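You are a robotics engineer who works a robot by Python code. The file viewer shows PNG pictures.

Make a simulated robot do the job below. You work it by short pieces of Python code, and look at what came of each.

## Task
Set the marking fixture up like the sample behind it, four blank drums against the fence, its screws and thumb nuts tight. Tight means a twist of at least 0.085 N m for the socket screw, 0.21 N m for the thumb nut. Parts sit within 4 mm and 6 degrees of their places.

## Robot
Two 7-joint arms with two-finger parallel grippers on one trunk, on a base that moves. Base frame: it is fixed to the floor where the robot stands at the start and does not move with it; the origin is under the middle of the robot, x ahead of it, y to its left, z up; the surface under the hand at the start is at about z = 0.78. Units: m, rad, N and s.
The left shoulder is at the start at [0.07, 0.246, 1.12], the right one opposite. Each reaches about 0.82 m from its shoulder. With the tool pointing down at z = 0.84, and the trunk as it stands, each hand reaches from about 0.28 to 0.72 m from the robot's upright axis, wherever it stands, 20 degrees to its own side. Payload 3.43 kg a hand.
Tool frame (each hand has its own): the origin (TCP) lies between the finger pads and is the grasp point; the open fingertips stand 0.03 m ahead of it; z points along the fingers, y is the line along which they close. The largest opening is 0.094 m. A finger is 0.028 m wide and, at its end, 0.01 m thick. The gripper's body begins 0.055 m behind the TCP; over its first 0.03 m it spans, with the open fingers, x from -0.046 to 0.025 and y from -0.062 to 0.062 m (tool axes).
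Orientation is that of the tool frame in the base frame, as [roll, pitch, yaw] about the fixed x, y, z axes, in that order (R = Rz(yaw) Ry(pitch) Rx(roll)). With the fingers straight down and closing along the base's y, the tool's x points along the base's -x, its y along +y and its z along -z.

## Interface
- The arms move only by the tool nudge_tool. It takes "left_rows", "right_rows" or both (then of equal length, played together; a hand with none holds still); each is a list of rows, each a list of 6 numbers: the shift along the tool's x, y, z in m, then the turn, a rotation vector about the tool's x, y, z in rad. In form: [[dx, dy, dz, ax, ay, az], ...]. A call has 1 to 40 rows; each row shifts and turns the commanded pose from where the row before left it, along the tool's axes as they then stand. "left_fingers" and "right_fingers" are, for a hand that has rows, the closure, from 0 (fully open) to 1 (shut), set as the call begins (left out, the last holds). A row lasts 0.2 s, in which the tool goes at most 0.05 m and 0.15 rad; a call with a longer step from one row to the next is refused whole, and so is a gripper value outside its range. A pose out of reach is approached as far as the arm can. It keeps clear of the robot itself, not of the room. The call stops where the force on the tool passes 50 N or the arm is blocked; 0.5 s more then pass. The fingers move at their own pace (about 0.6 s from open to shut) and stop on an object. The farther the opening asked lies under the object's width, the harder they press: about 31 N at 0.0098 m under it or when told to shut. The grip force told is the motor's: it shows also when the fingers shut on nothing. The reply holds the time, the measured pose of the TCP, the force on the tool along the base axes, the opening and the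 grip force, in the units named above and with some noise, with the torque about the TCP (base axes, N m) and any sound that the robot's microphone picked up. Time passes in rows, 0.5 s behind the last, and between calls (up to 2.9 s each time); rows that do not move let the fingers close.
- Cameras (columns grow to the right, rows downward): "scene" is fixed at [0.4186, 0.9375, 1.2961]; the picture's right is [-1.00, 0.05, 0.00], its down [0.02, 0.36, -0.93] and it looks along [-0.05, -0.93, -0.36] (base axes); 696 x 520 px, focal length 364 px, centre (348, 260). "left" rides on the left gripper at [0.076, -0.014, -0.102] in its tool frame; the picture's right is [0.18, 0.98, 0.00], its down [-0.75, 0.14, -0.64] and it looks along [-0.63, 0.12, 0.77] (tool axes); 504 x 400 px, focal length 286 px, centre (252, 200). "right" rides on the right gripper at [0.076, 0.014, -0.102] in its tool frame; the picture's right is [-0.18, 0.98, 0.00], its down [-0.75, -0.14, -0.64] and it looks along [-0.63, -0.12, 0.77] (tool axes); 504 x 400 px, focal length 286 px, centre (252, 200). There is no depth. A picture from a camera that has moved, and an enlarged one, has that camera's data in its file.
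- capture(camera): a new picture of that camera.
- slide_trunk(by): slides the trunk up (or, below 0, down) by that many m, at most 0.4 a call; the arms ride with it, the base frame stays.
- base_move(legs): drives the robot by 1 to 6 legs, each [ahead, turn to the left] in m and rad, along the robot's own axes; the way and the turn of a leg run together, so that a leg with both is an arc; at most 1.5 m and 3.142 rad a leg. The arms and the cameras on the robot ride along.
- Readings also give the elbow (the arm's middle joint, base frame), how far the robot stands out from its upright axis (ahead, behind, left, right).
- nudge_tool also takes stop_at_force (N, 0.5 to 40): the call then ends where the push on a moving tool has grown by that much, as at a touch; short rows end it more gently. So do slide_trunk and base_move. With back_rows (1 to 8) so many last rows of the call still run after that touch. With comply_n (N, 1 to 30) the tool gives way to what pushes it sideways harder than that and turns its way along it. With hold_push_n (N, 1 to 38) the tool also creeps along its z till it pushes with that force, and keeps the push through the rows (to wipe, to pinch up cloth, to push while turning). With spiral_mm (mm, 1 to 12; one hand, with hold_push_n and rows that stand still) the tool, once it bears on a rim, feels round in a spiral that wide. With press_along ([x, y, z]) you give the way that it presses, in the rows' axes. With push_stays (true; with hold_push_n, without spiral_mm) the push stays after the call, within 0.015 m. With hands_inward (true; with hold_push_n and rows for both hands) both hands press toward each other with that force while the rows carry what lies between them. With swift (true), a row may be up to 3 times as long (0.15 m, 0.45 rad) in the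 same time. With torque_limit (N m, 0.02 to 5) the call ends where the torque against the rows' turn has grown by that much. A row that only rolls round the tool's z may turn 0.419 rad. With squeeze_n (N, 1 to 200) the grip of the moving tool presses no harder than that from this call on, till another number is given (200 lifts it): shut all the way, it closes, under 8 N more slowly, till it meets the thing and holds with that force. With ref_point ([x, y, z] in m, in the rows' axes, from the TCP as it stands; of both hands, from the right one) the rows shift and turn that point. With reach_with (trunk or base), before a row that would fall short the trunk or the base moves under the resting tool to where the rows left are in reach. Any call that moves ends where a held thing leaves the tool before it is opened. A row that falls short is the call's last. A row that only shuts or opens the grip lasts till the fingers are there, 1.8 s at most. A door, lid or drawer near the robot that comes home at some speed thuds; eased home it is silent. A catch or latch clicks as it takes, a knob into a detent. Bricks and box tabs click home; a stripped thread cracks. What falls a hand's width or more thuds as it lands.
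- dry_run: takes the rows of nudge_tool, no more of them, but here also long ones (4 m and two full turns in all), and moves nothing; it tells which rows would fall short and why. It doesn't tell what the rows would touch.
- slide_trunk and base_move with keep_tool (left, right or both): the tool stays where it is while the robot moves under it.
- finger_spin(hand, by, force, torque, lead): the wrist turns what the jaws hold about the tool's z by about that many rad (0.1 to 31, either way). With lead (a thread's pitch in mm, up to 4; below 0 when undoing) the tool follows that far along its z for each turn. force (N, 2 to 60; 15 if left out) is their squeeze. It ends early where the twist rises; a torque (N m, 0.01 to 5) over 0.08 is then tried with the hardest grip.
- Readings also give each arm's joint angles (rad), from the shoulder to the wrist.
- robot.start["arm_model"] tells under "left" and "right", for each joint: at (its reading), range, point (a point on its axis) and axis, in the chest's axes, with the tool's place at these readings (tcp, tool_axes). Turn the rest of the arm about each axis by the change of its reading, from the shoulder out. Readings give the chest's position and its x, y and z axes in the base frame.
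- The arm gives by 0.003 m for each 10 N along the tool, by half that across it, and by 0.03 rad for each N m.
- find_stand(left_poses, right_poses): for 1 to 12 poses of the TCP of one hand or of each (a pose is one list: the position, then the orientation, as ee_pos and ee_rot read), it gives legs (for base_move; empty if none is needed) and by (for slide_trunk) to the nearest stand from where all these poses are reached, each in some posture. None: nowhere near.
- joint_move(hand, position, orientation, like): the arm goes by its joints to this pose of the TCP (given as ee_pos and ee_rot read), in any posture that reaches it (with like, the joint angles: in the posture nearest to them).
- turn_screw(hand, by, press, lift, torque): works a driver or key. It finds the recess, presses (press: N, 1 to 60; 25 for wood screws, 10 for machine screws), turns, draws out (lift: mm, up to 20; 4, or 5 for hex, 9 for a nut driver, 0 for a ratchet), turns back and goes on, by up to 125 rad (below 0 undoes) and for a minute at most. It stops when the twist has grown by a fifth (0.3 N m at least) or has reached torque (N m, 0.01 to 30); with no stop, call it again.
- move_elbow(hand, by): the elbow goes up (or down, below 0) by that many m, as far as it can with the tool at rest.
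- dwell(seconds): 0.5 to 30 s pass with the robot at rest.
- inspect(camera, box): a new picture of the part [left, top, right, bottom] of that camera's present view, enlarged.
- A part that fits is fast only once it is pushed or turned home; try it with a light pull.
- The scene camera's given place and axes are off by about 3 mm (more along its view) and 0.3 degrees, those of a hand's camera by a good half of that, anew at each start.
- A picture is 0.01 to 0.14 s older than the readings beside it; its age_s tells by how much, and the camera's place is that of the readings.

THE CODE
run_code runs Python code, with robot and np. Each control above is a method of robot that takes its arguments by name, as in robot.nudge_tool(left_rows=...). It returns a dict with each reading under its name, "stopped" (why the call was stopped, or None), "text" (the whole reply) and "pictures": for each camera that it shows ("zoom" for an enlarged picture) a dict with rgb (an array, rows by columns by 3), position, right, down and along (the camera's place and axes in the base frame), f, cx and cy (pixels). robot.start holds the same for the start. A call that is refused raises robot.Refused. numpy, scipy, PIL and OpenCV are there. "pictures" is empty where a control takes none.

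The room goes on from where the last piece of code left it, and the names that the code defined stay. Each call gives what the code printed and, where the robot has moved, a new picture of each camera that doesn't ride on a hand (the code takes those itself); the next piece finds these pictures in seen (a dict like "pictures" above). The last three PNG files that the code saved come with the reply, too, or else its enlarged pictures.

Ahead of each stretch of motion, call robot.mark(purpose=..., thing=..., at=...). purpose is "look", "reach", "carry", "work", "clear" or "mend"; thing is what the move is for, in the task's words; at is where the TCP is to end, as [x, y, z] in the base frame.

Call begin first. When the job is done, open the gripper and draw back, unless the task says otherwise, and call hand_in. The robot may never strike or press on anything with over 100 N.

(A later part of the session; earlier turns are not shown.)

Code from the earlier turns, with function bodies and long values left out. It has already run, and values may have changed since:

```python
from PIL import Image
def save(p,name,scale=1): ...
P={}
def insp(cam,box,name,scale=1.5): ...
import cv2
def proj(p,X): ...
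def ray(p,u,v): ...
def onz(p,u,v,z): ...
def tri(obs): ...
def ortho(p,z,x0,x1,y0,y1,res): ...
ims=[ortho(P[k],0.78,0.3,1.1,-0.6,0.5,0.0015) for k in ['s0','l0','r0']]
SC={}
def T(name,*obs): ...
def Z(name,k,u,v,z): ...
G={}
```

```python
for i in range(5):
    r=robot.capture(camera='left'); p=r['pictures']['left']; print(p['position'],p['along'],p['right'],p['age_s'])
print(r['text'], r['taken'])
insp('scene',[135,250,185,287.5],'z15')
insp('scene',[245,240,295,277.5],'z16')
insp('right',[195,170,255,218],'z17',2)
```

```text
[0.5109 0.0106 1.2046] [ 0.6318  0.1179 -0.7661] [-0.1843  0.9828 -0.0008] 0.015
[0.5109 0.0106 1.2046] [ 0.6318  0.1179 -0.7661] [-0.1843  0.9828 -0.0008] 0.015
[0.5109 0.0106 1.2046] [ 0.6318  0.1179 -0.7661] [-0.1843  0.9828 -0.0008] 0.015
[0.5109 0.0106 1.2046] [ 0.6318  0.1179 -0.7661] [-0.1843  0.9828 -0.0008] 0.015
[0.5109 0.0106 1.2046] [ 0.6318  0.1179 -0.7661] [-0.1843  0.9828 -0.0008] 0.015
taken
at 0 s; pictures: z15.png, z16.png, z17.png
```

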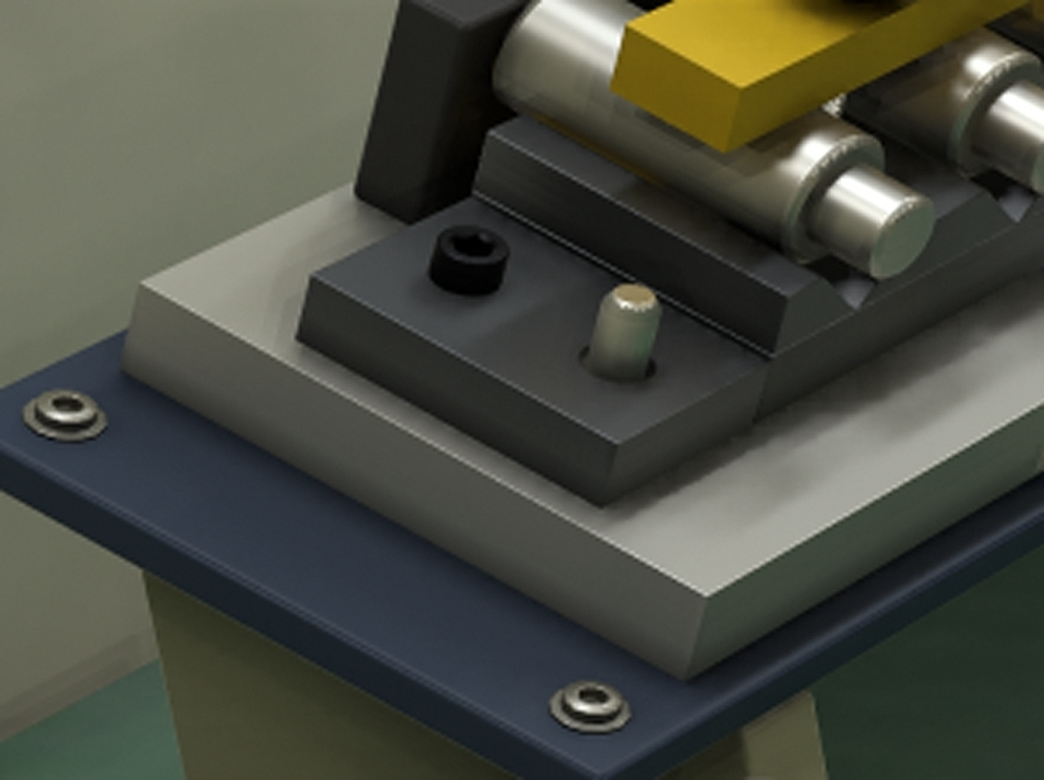

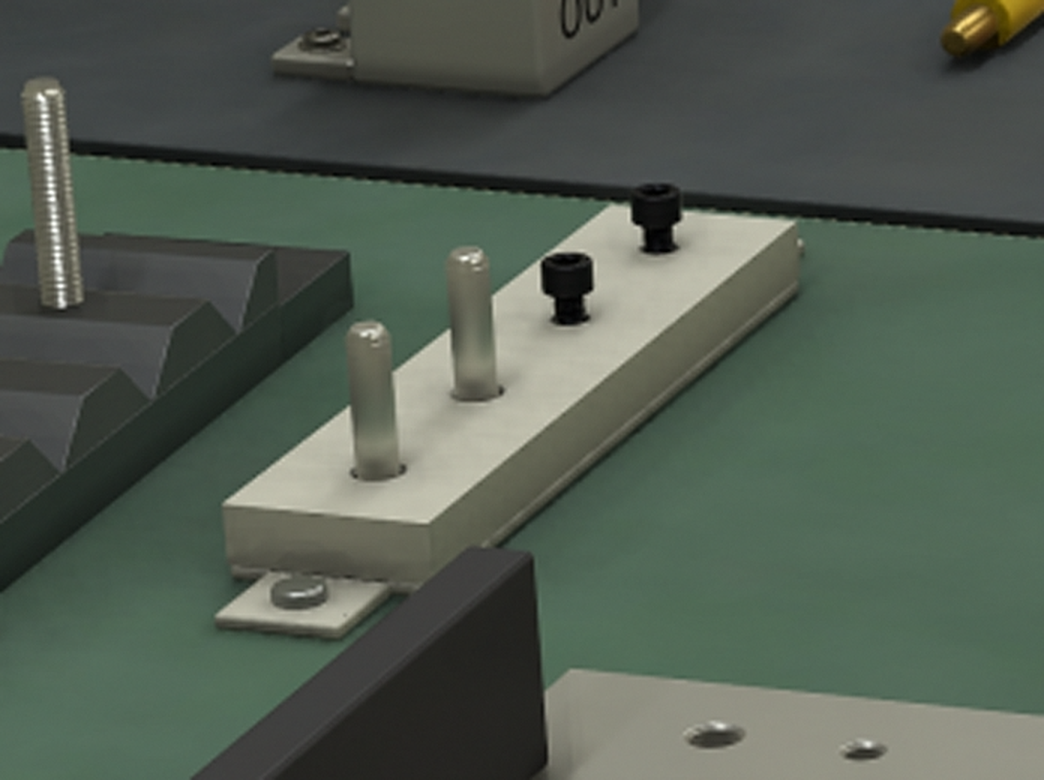

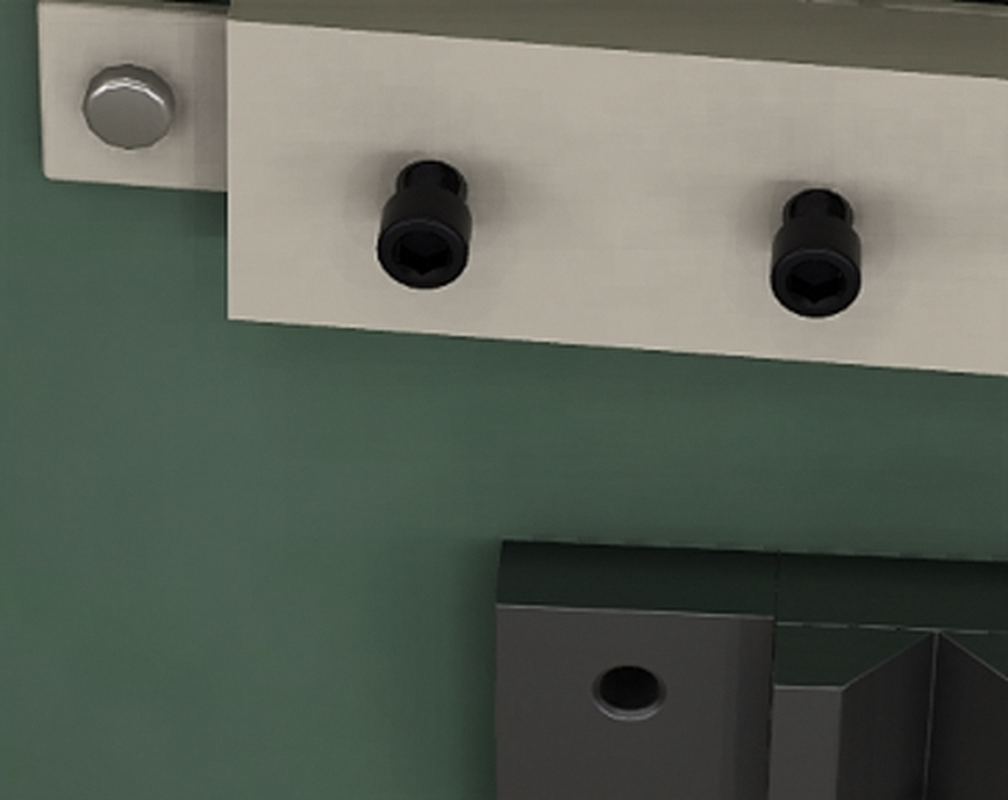

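```python
from scipy.spatial.transform import Rotation as Rot, Slerp
from scipy.optimize import least_squares
TH=np.radians(-15.2)
W=np.array([np.cos(TH),np.sin(TH),0]);U=np.array([-np.sin(TH),np.cos(TH),0]);ZZ=np.array([0,0,1.])
def wu(w,u,z): return w*W+u*U+z*ZZ
def towu(X): X=np.asarray(X); return np.stack([X@W,X@U,X[...,2]],-1)
def rv(v): return Rot.from_rotvec(v).as_matrix()
def Rz(a): return rv([0,0,a])
RD=np.diag([-1.,1,-1])
def Rdown(yaw): return Rz(yaw)@RD
ST=dict(robot.start); LOG=[]
def upd(r,show=True):
    for k,v in r.items():
        if k!='pictures': ST[k]=v
    LOG.append({k:v for k,v in r.items() if k!='pictures'})
    if show: print(r['text'])
    return r
def pose(h): return np.array(ST[h+'_ee_pos']),Rot.from_euler('xyz',ST[h+'_ee_rot']).as_matrix()
AM=robot.start['arm_model']
def fk(h,q):
    m=AM[h];p=np.array(m['tcp']);R=np.array(m['tool_axes']).T
    pts=[np.array(x) for x in m['point']]
    for j in range(6,-1,-1):
        a=np.array(m['axis'][j]);a=a/np.linalg.norm(a);Q=rv(a*(q[j]-m['at'][j]));o=np.array(m['point'][j])
        p=o+Q@(p-o);R=Q@R
        for k in range(j+1,7): pts[k]=o+Q@(pts[k]-o)
    return p,R,pts
def chest():
    return np.array(ST['chest position']),np.array(ST['chest axes']).T
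def ik(h,p,R,q0,ch=None):
    c,C=ch if ch is not None else chest()
    pl=C.T@(p-c);Rl=C.T@R;rg=np.array(AM[h]['range'])
    q0=np.clip(q0,rg[:,0]+1e-3,rg[:,1]-1e-3)
    def f(q):
        a,B,_=fk(h,q);return np.r_[(a-pl)*10,Rot.from_matrix(B@Rl.T).as_rotvec(),0.003*(q-q0)]
    s=least_squares(f,q0,bounds=(rg[:,0],rg[:,1]));return s.x,np.linalg.norm(s.fun[:6])
ch=(wu(0.19,0.025,1.1194),Rz(TH))
qL=np.array(ST['left_joint angles']);qR=np.array(ST['right_joint angles'])
for nm,h,p,R in [('block','right',wu(.832,-.187,.85),Rdown(TH)),('fixC','right',wu(.62,.037,.87),Rdown(TH)),('fixL','right',wu(.62,.129,.85),Rdown(TH)),('fixL key','right',wu(.62,.129,.90),Rdown(TH)),('fixR','right',wu(.62,-.055,.85),Rdown(TH)),
   ('key','left',wu(.79,.06,.81),Rdown(0.08)),('nut','left',wu(.546,.363,.81),Rdown(TH)),('bar','left',wu(.667,.315,.81),Rdown(TH+np.pi/2)),('bar-','left',wu(.667,.315,.81),Rdown(TH-np.pi/2)),
   ('drumD','left',wu(.88,.24,.86),rv(-U*np.pi/4)@Rdown(TH)),('drumplace','left',wu(.57,-.02,.85),rv(-U*np.pi/4)@Rdown(TH)),('drumplace2','left',wu(.57,-.02,.85),rv(-U*np.pi/4)@Rdown(TH+np.pi))]:
    q,e=ik(h,p,R,qL if h=='left' else qR,ch);print(nm,q.round(2),round(e,4))
```

```text
block [ 1.94 -0.24 -0.3   0.98  0.76 -1.19  0.2 ] 0.0
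fixC [ 2.49 -0.4   0.49  1.75  0.17 -0.74  0.83] 0.0
fixL [ 2.2  -0.4   0.69  1.44 -0.24 -0.94  1.31] 0.0
fixL key [ 2.36 -0.4   0.7   1.47 -0.06 -1.01  1.24] 0.0
fixR [ 2.52 -0.4   0.28  1.94  0.46 -0.6   0.35] 0.0
key [ 1.88 -0.31  0.22  0.94  0.15 -1.09  1.08] 0.0
nut [ 2.5   0.31 -0.21  2.26 -0.51 -0.26  0.27] 0.0
bar [ 2.27 -0.09 -0.18  1.84  0.58 -0.56  1.27] 0.0
bar- [ 2.17  0.74  0.43  1.84 -0.98 -0.95 -0.61] 0.0
drumD [ 1.87  0.53  0.75  1.47 -2.05 -0.65  1.67] 0.0001
drumplace [ 2.09 -0.23  0.91  2.09 -1.71 -1.44  2.92] 0.0001
drumplace2 [ 2.31 -0.4   0.86  2.09  0.82  1.18  2.31] 0.0001
at 0 s; pictures: none, as the robot has not moved
```

```python
robot.mark(purpose='reach',thing='V-block of the marking fixture',at=[0.497,-0.51,1.109])
r=upd(robot.base_move(legs=[[0.195,-0.265]]))
def cap(cam,name,scale=2):
    r=robot.capture(camera=cam); P[name]=r['pictures'][cam]; SC[name]=scale; P[name]['cam']=cam
    if cam!='scene': P[name]['tool']=pose(cam)
    save(P[name],name+'.png',scale); return P[name]
def insp(cam,box,name,scale=None):
    scale=scale or (1.5 if cam=='scene' else 2)
    r=robot.inspect(camera=cam,box=[float(b) for b in box]); P[name]=r['pictures']['zoom']; SC[name]=scale; P[name]['cam']=cam
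    if cam!='scene': P[name]['tool']=pose(cam)
    save(P[name],name+'.png',scale); return P[name]
for k,c in dict(z5='right',z6='left',z9='left',z12='right',z13='left',z17='right',l0='left',r0='right').items():
    P[k]['cam']=c; P[k]['tool']=(np.array(robot.start[c+'_ee_pos']),Rot.from_euler('xyz',robot.start[c+'_ee_rot']).as_matrix())
for k in P:
    P[k].setdefault('cam','scene')
SC.update(z15=1.5,z16=1.5,z17=2)
cap('left','l1');cap('right','r1')
```

```text
time: 2.3
left_ee_pos: [0.764, -0.1571, 1.1019]
left_ee_rot: [-3.141, 0.0, 2.875]
left_ft_force: [0.0, 0.1, 0.4]
left_torque: [-0.03, -0.02, 0.03]
left_width: 0.094
left_finger_force: 0.0
left_joint angles: [2.358, -0.197, 0.468, 0.899, 0.346, -1.758, 1.033]
left_elbow: [0.5158, 0.0691, 1.3018]
right_ee_pos: [0.4956, -0.5113, 1.1114]
right_ee_rot: [3.141, 0.002, 2.874]
right_ft_force: [0.3, 0.8, 0.3]
right_torque: [0.0, -0.04, 0.02]
right_width: 0.0943
right_finger_force: 0.1
right_joint angles: [2.958, -0.131, -0.504, 1.868, 0.616, -1.4, -0.168]
right_elbow: [0.2763, -0.2779, 1.401]
trunk travel left (down, up): [-0.7, 0.14]
robot x, y, heading: [0.1905, -0.0306, -0.27]
stands out: [0.645, 0.272, 0.311, 0.451]
chest position: [0.1908, -0.0244, 1.1197]
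chest axes: [[0.9645, -0.2641, 0.0009], [0.2641, 0.9645, -0.0003], [-0.0008, 0.0005, 1.0]]
at 2 s; pictures: scene, l1.png, r1.png
```

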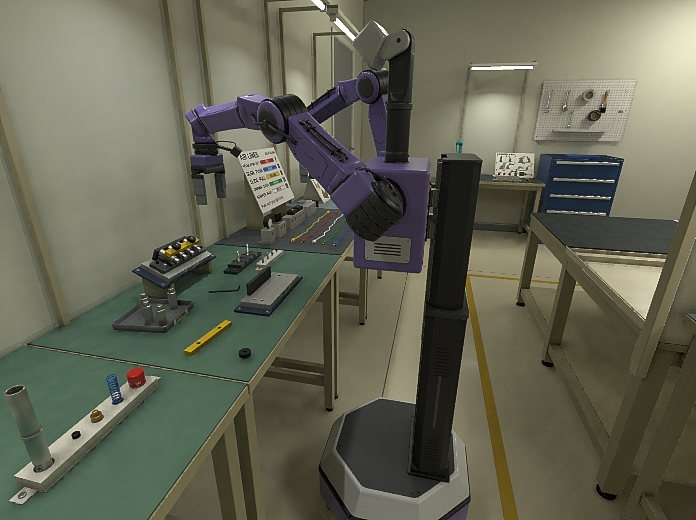

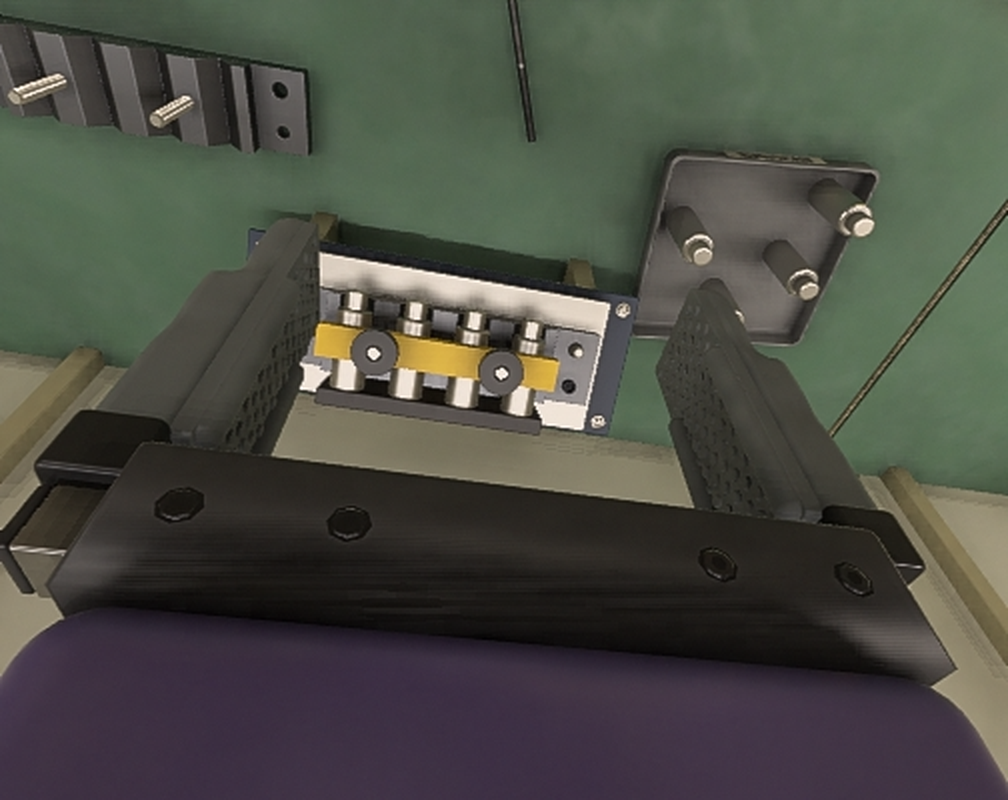

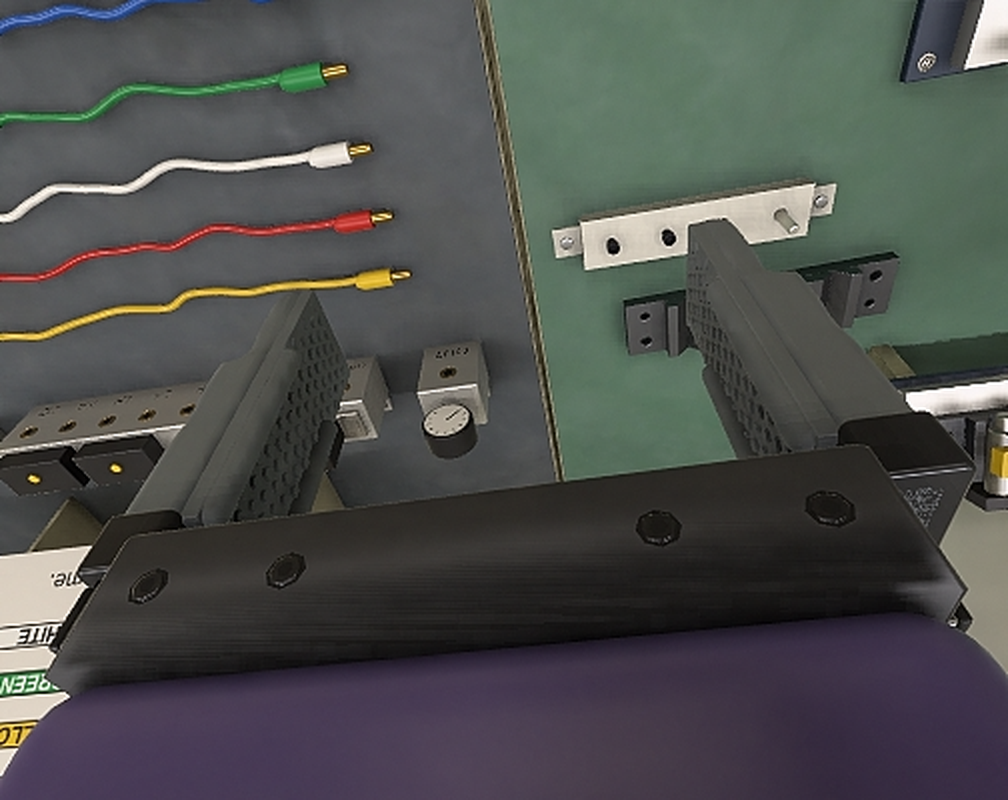

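```python
insp('scene',[225,338,265,368],'z18')
insp('left',[140,95,330,245],'z19')
insp('left',[305,55,455,185],'z20')
```

```text
at 2 s; pictures: z18.png, z19.png, z20.png
```

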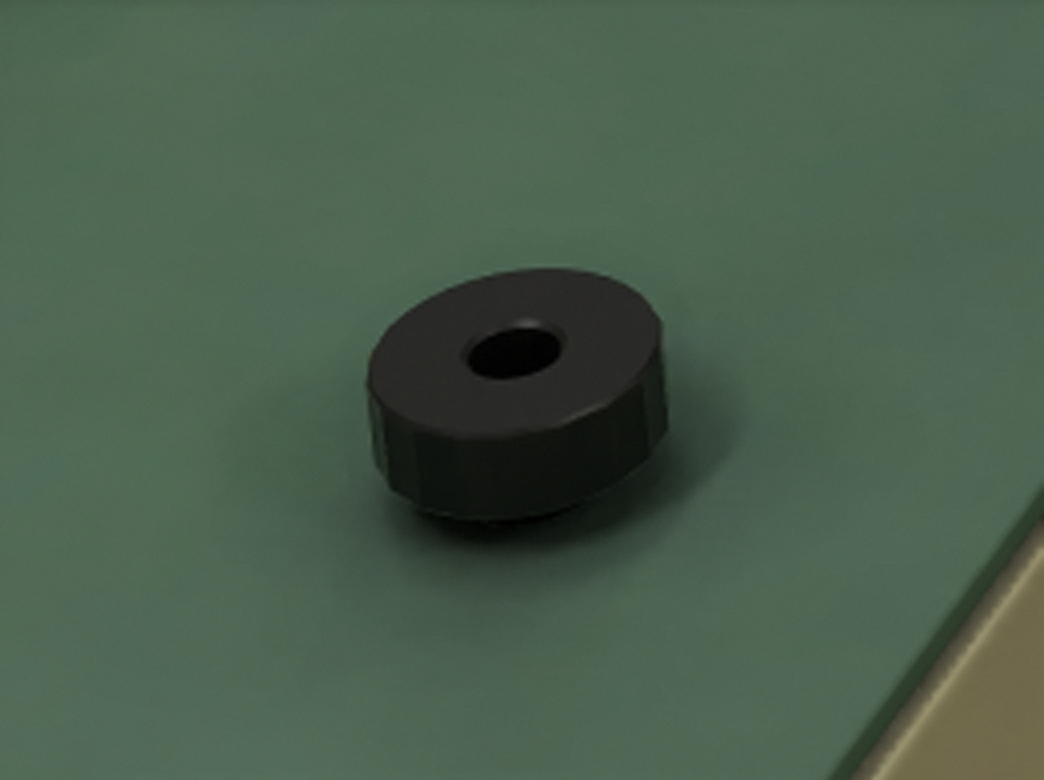

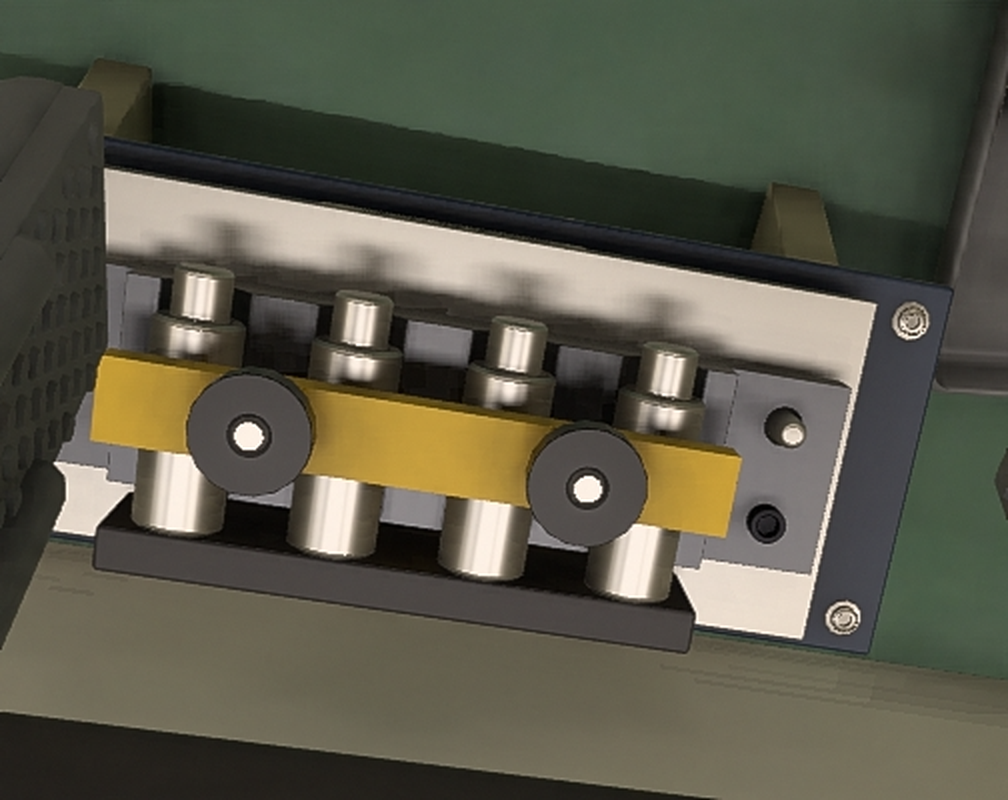

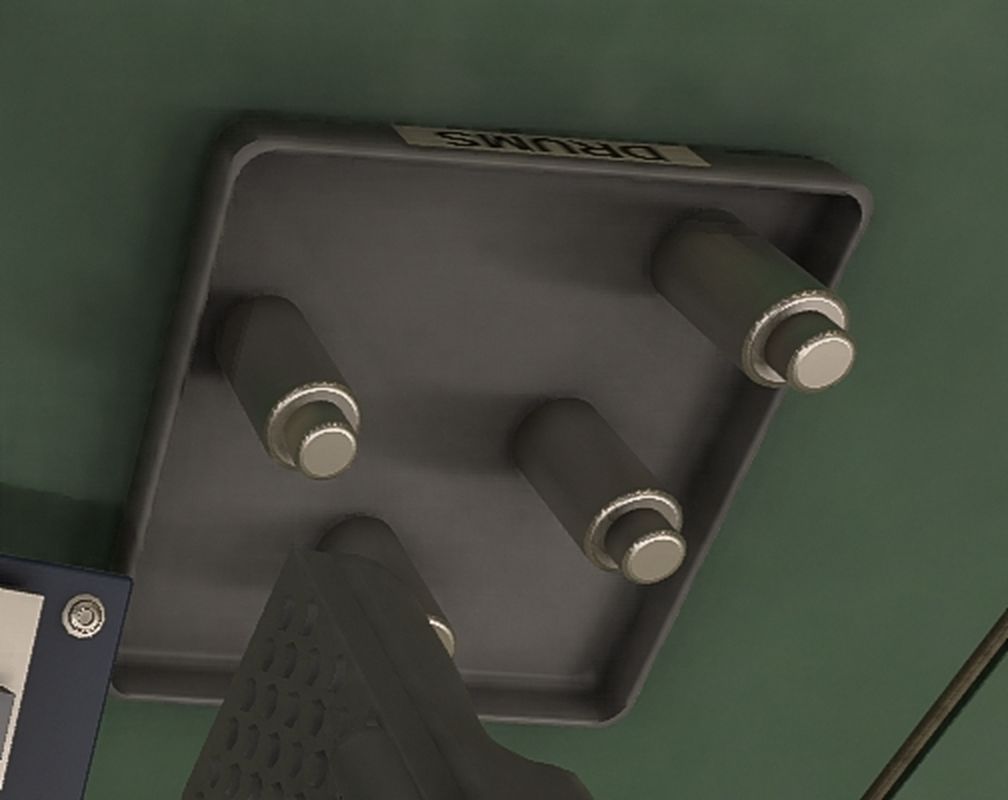

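```python
insp('scene',[205,180,355,262],'z21')
insp('scene',[200,330,460,520],'z22')
insp('right',[390,140,504,240],'z23')
```

```text
at 2 s; pictures: z21.png, z22.png, z23.png
```

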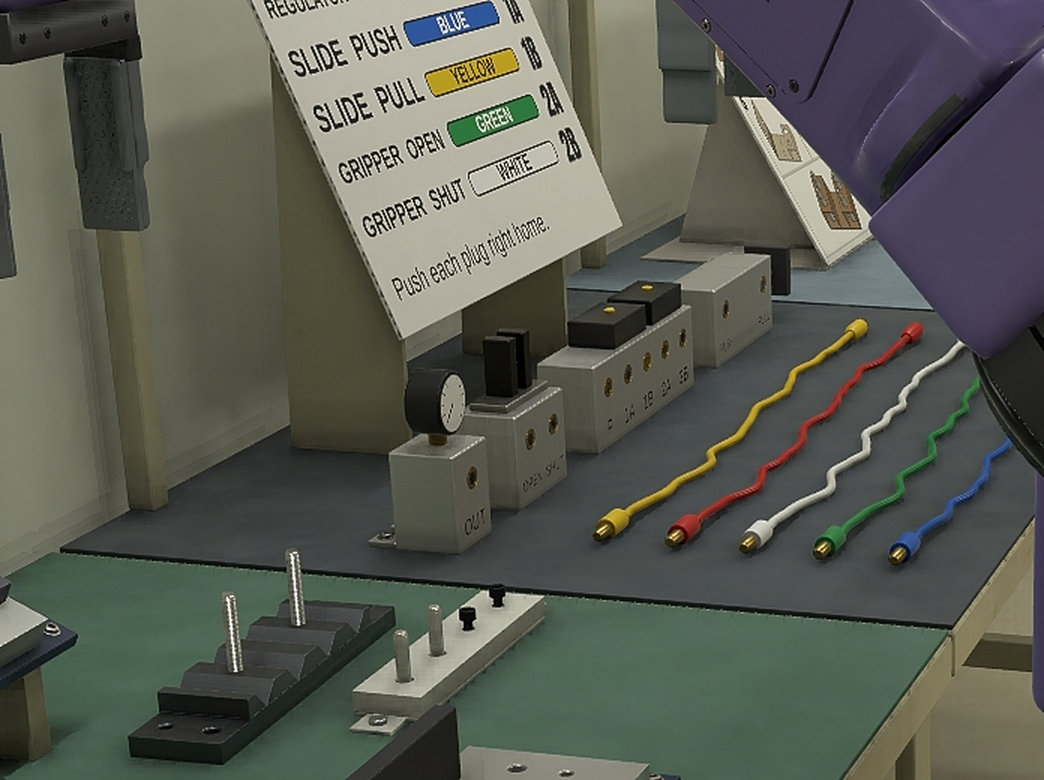

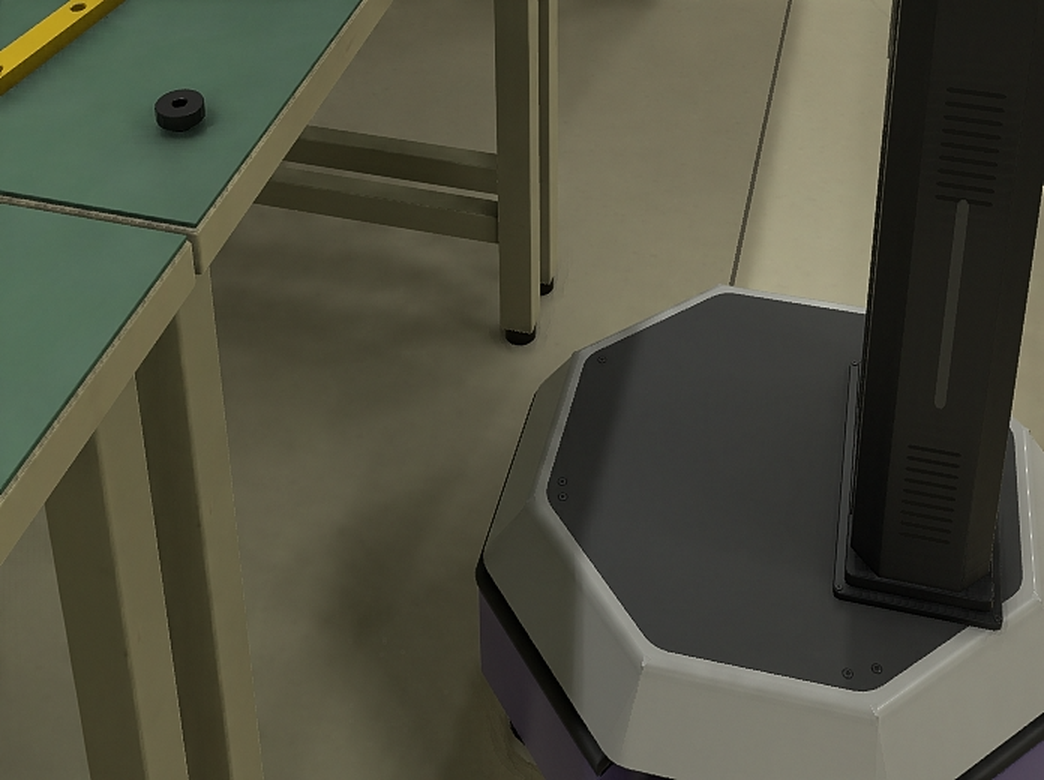

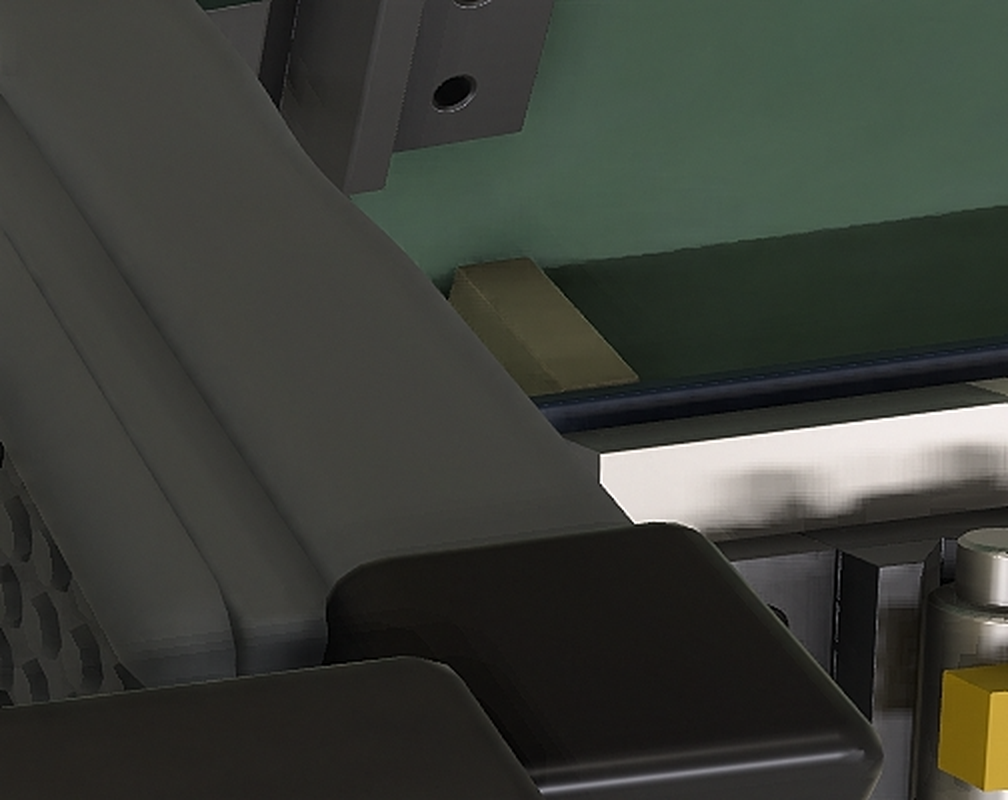

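```python
insp('scene',[460,130,640,260],'z24')
insp('scene',[440,300,696,520],'z25')
insp('scene',[140,255,230,320],'z26')
```

```text
at 2 s; pictures: z24.png, z25.png, z26.png
```

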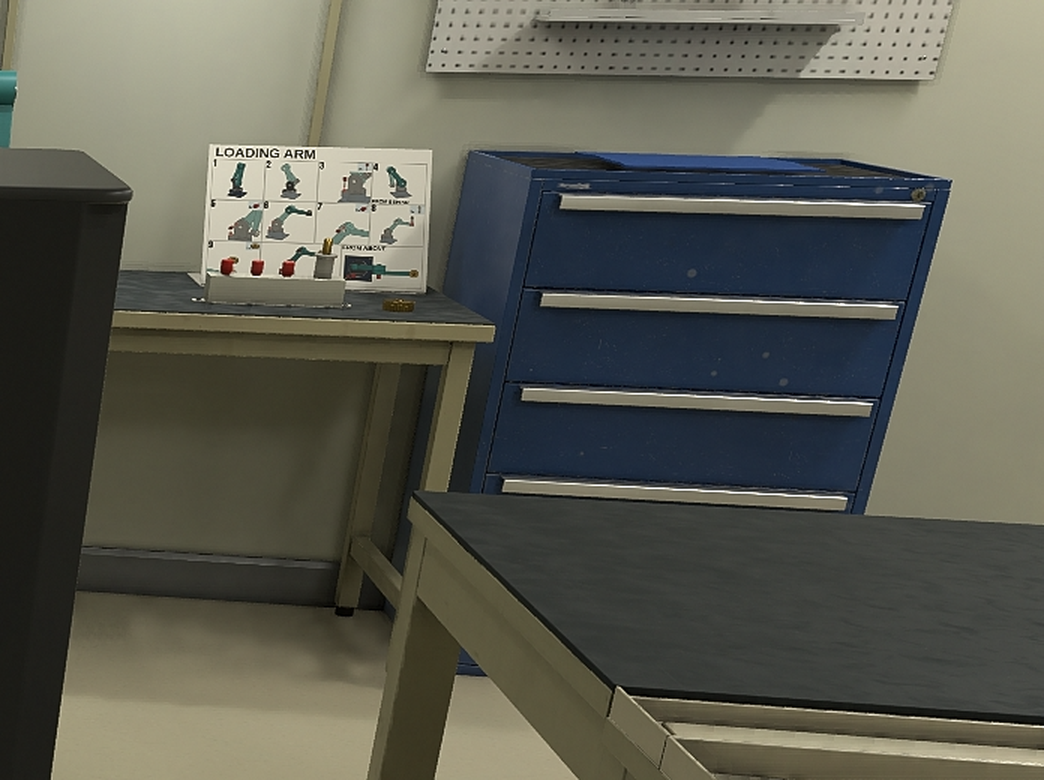

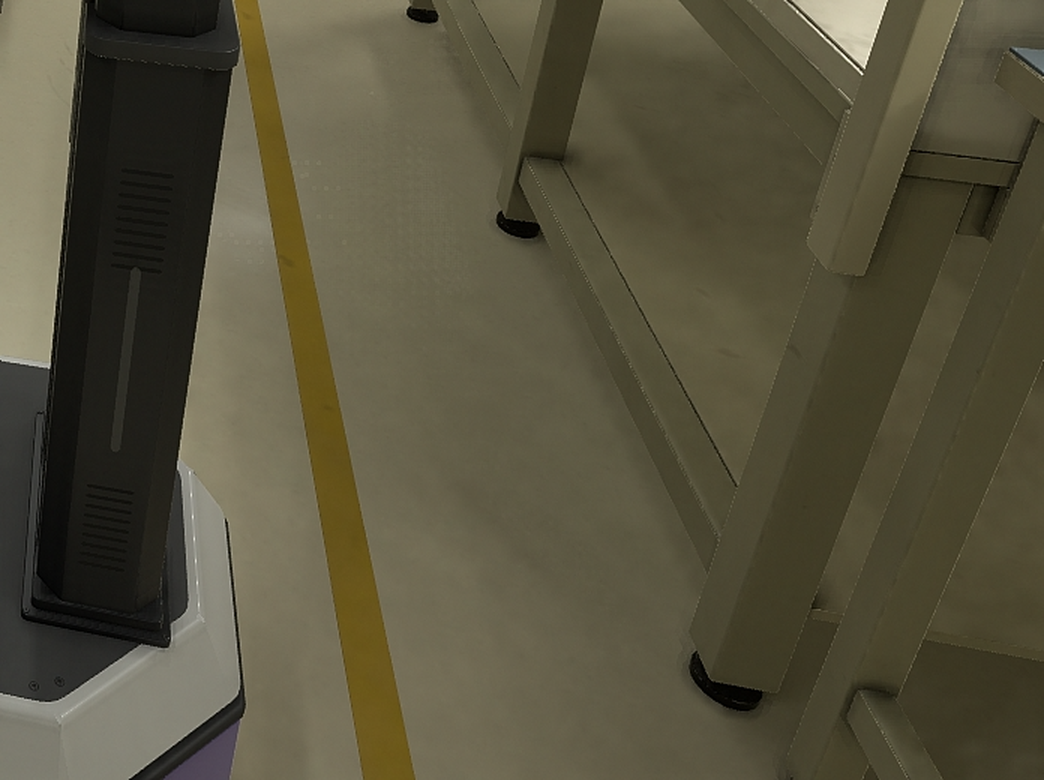

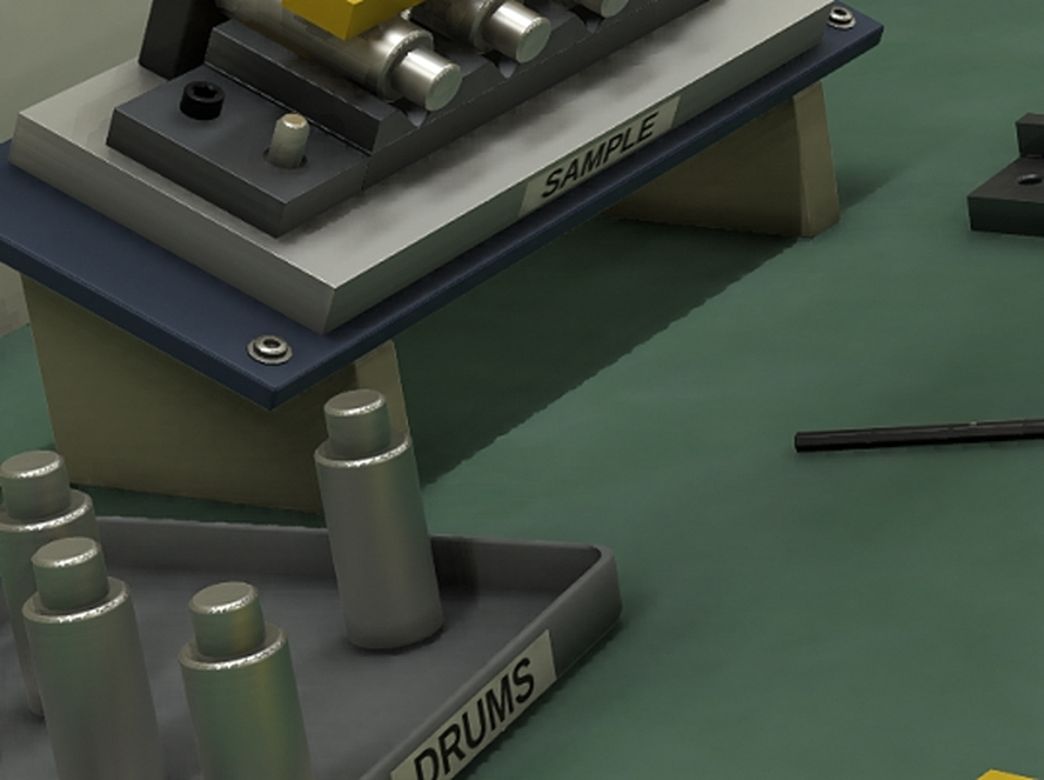

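```python
insp('left',[0,0,165,131],'z27')
insp('right',[268,70,458,220],'z28')
insp('left',[205,0,315,87],'z29')
```

```text
at 2 s; pictures: z27.png, z28.png, z29.png
```

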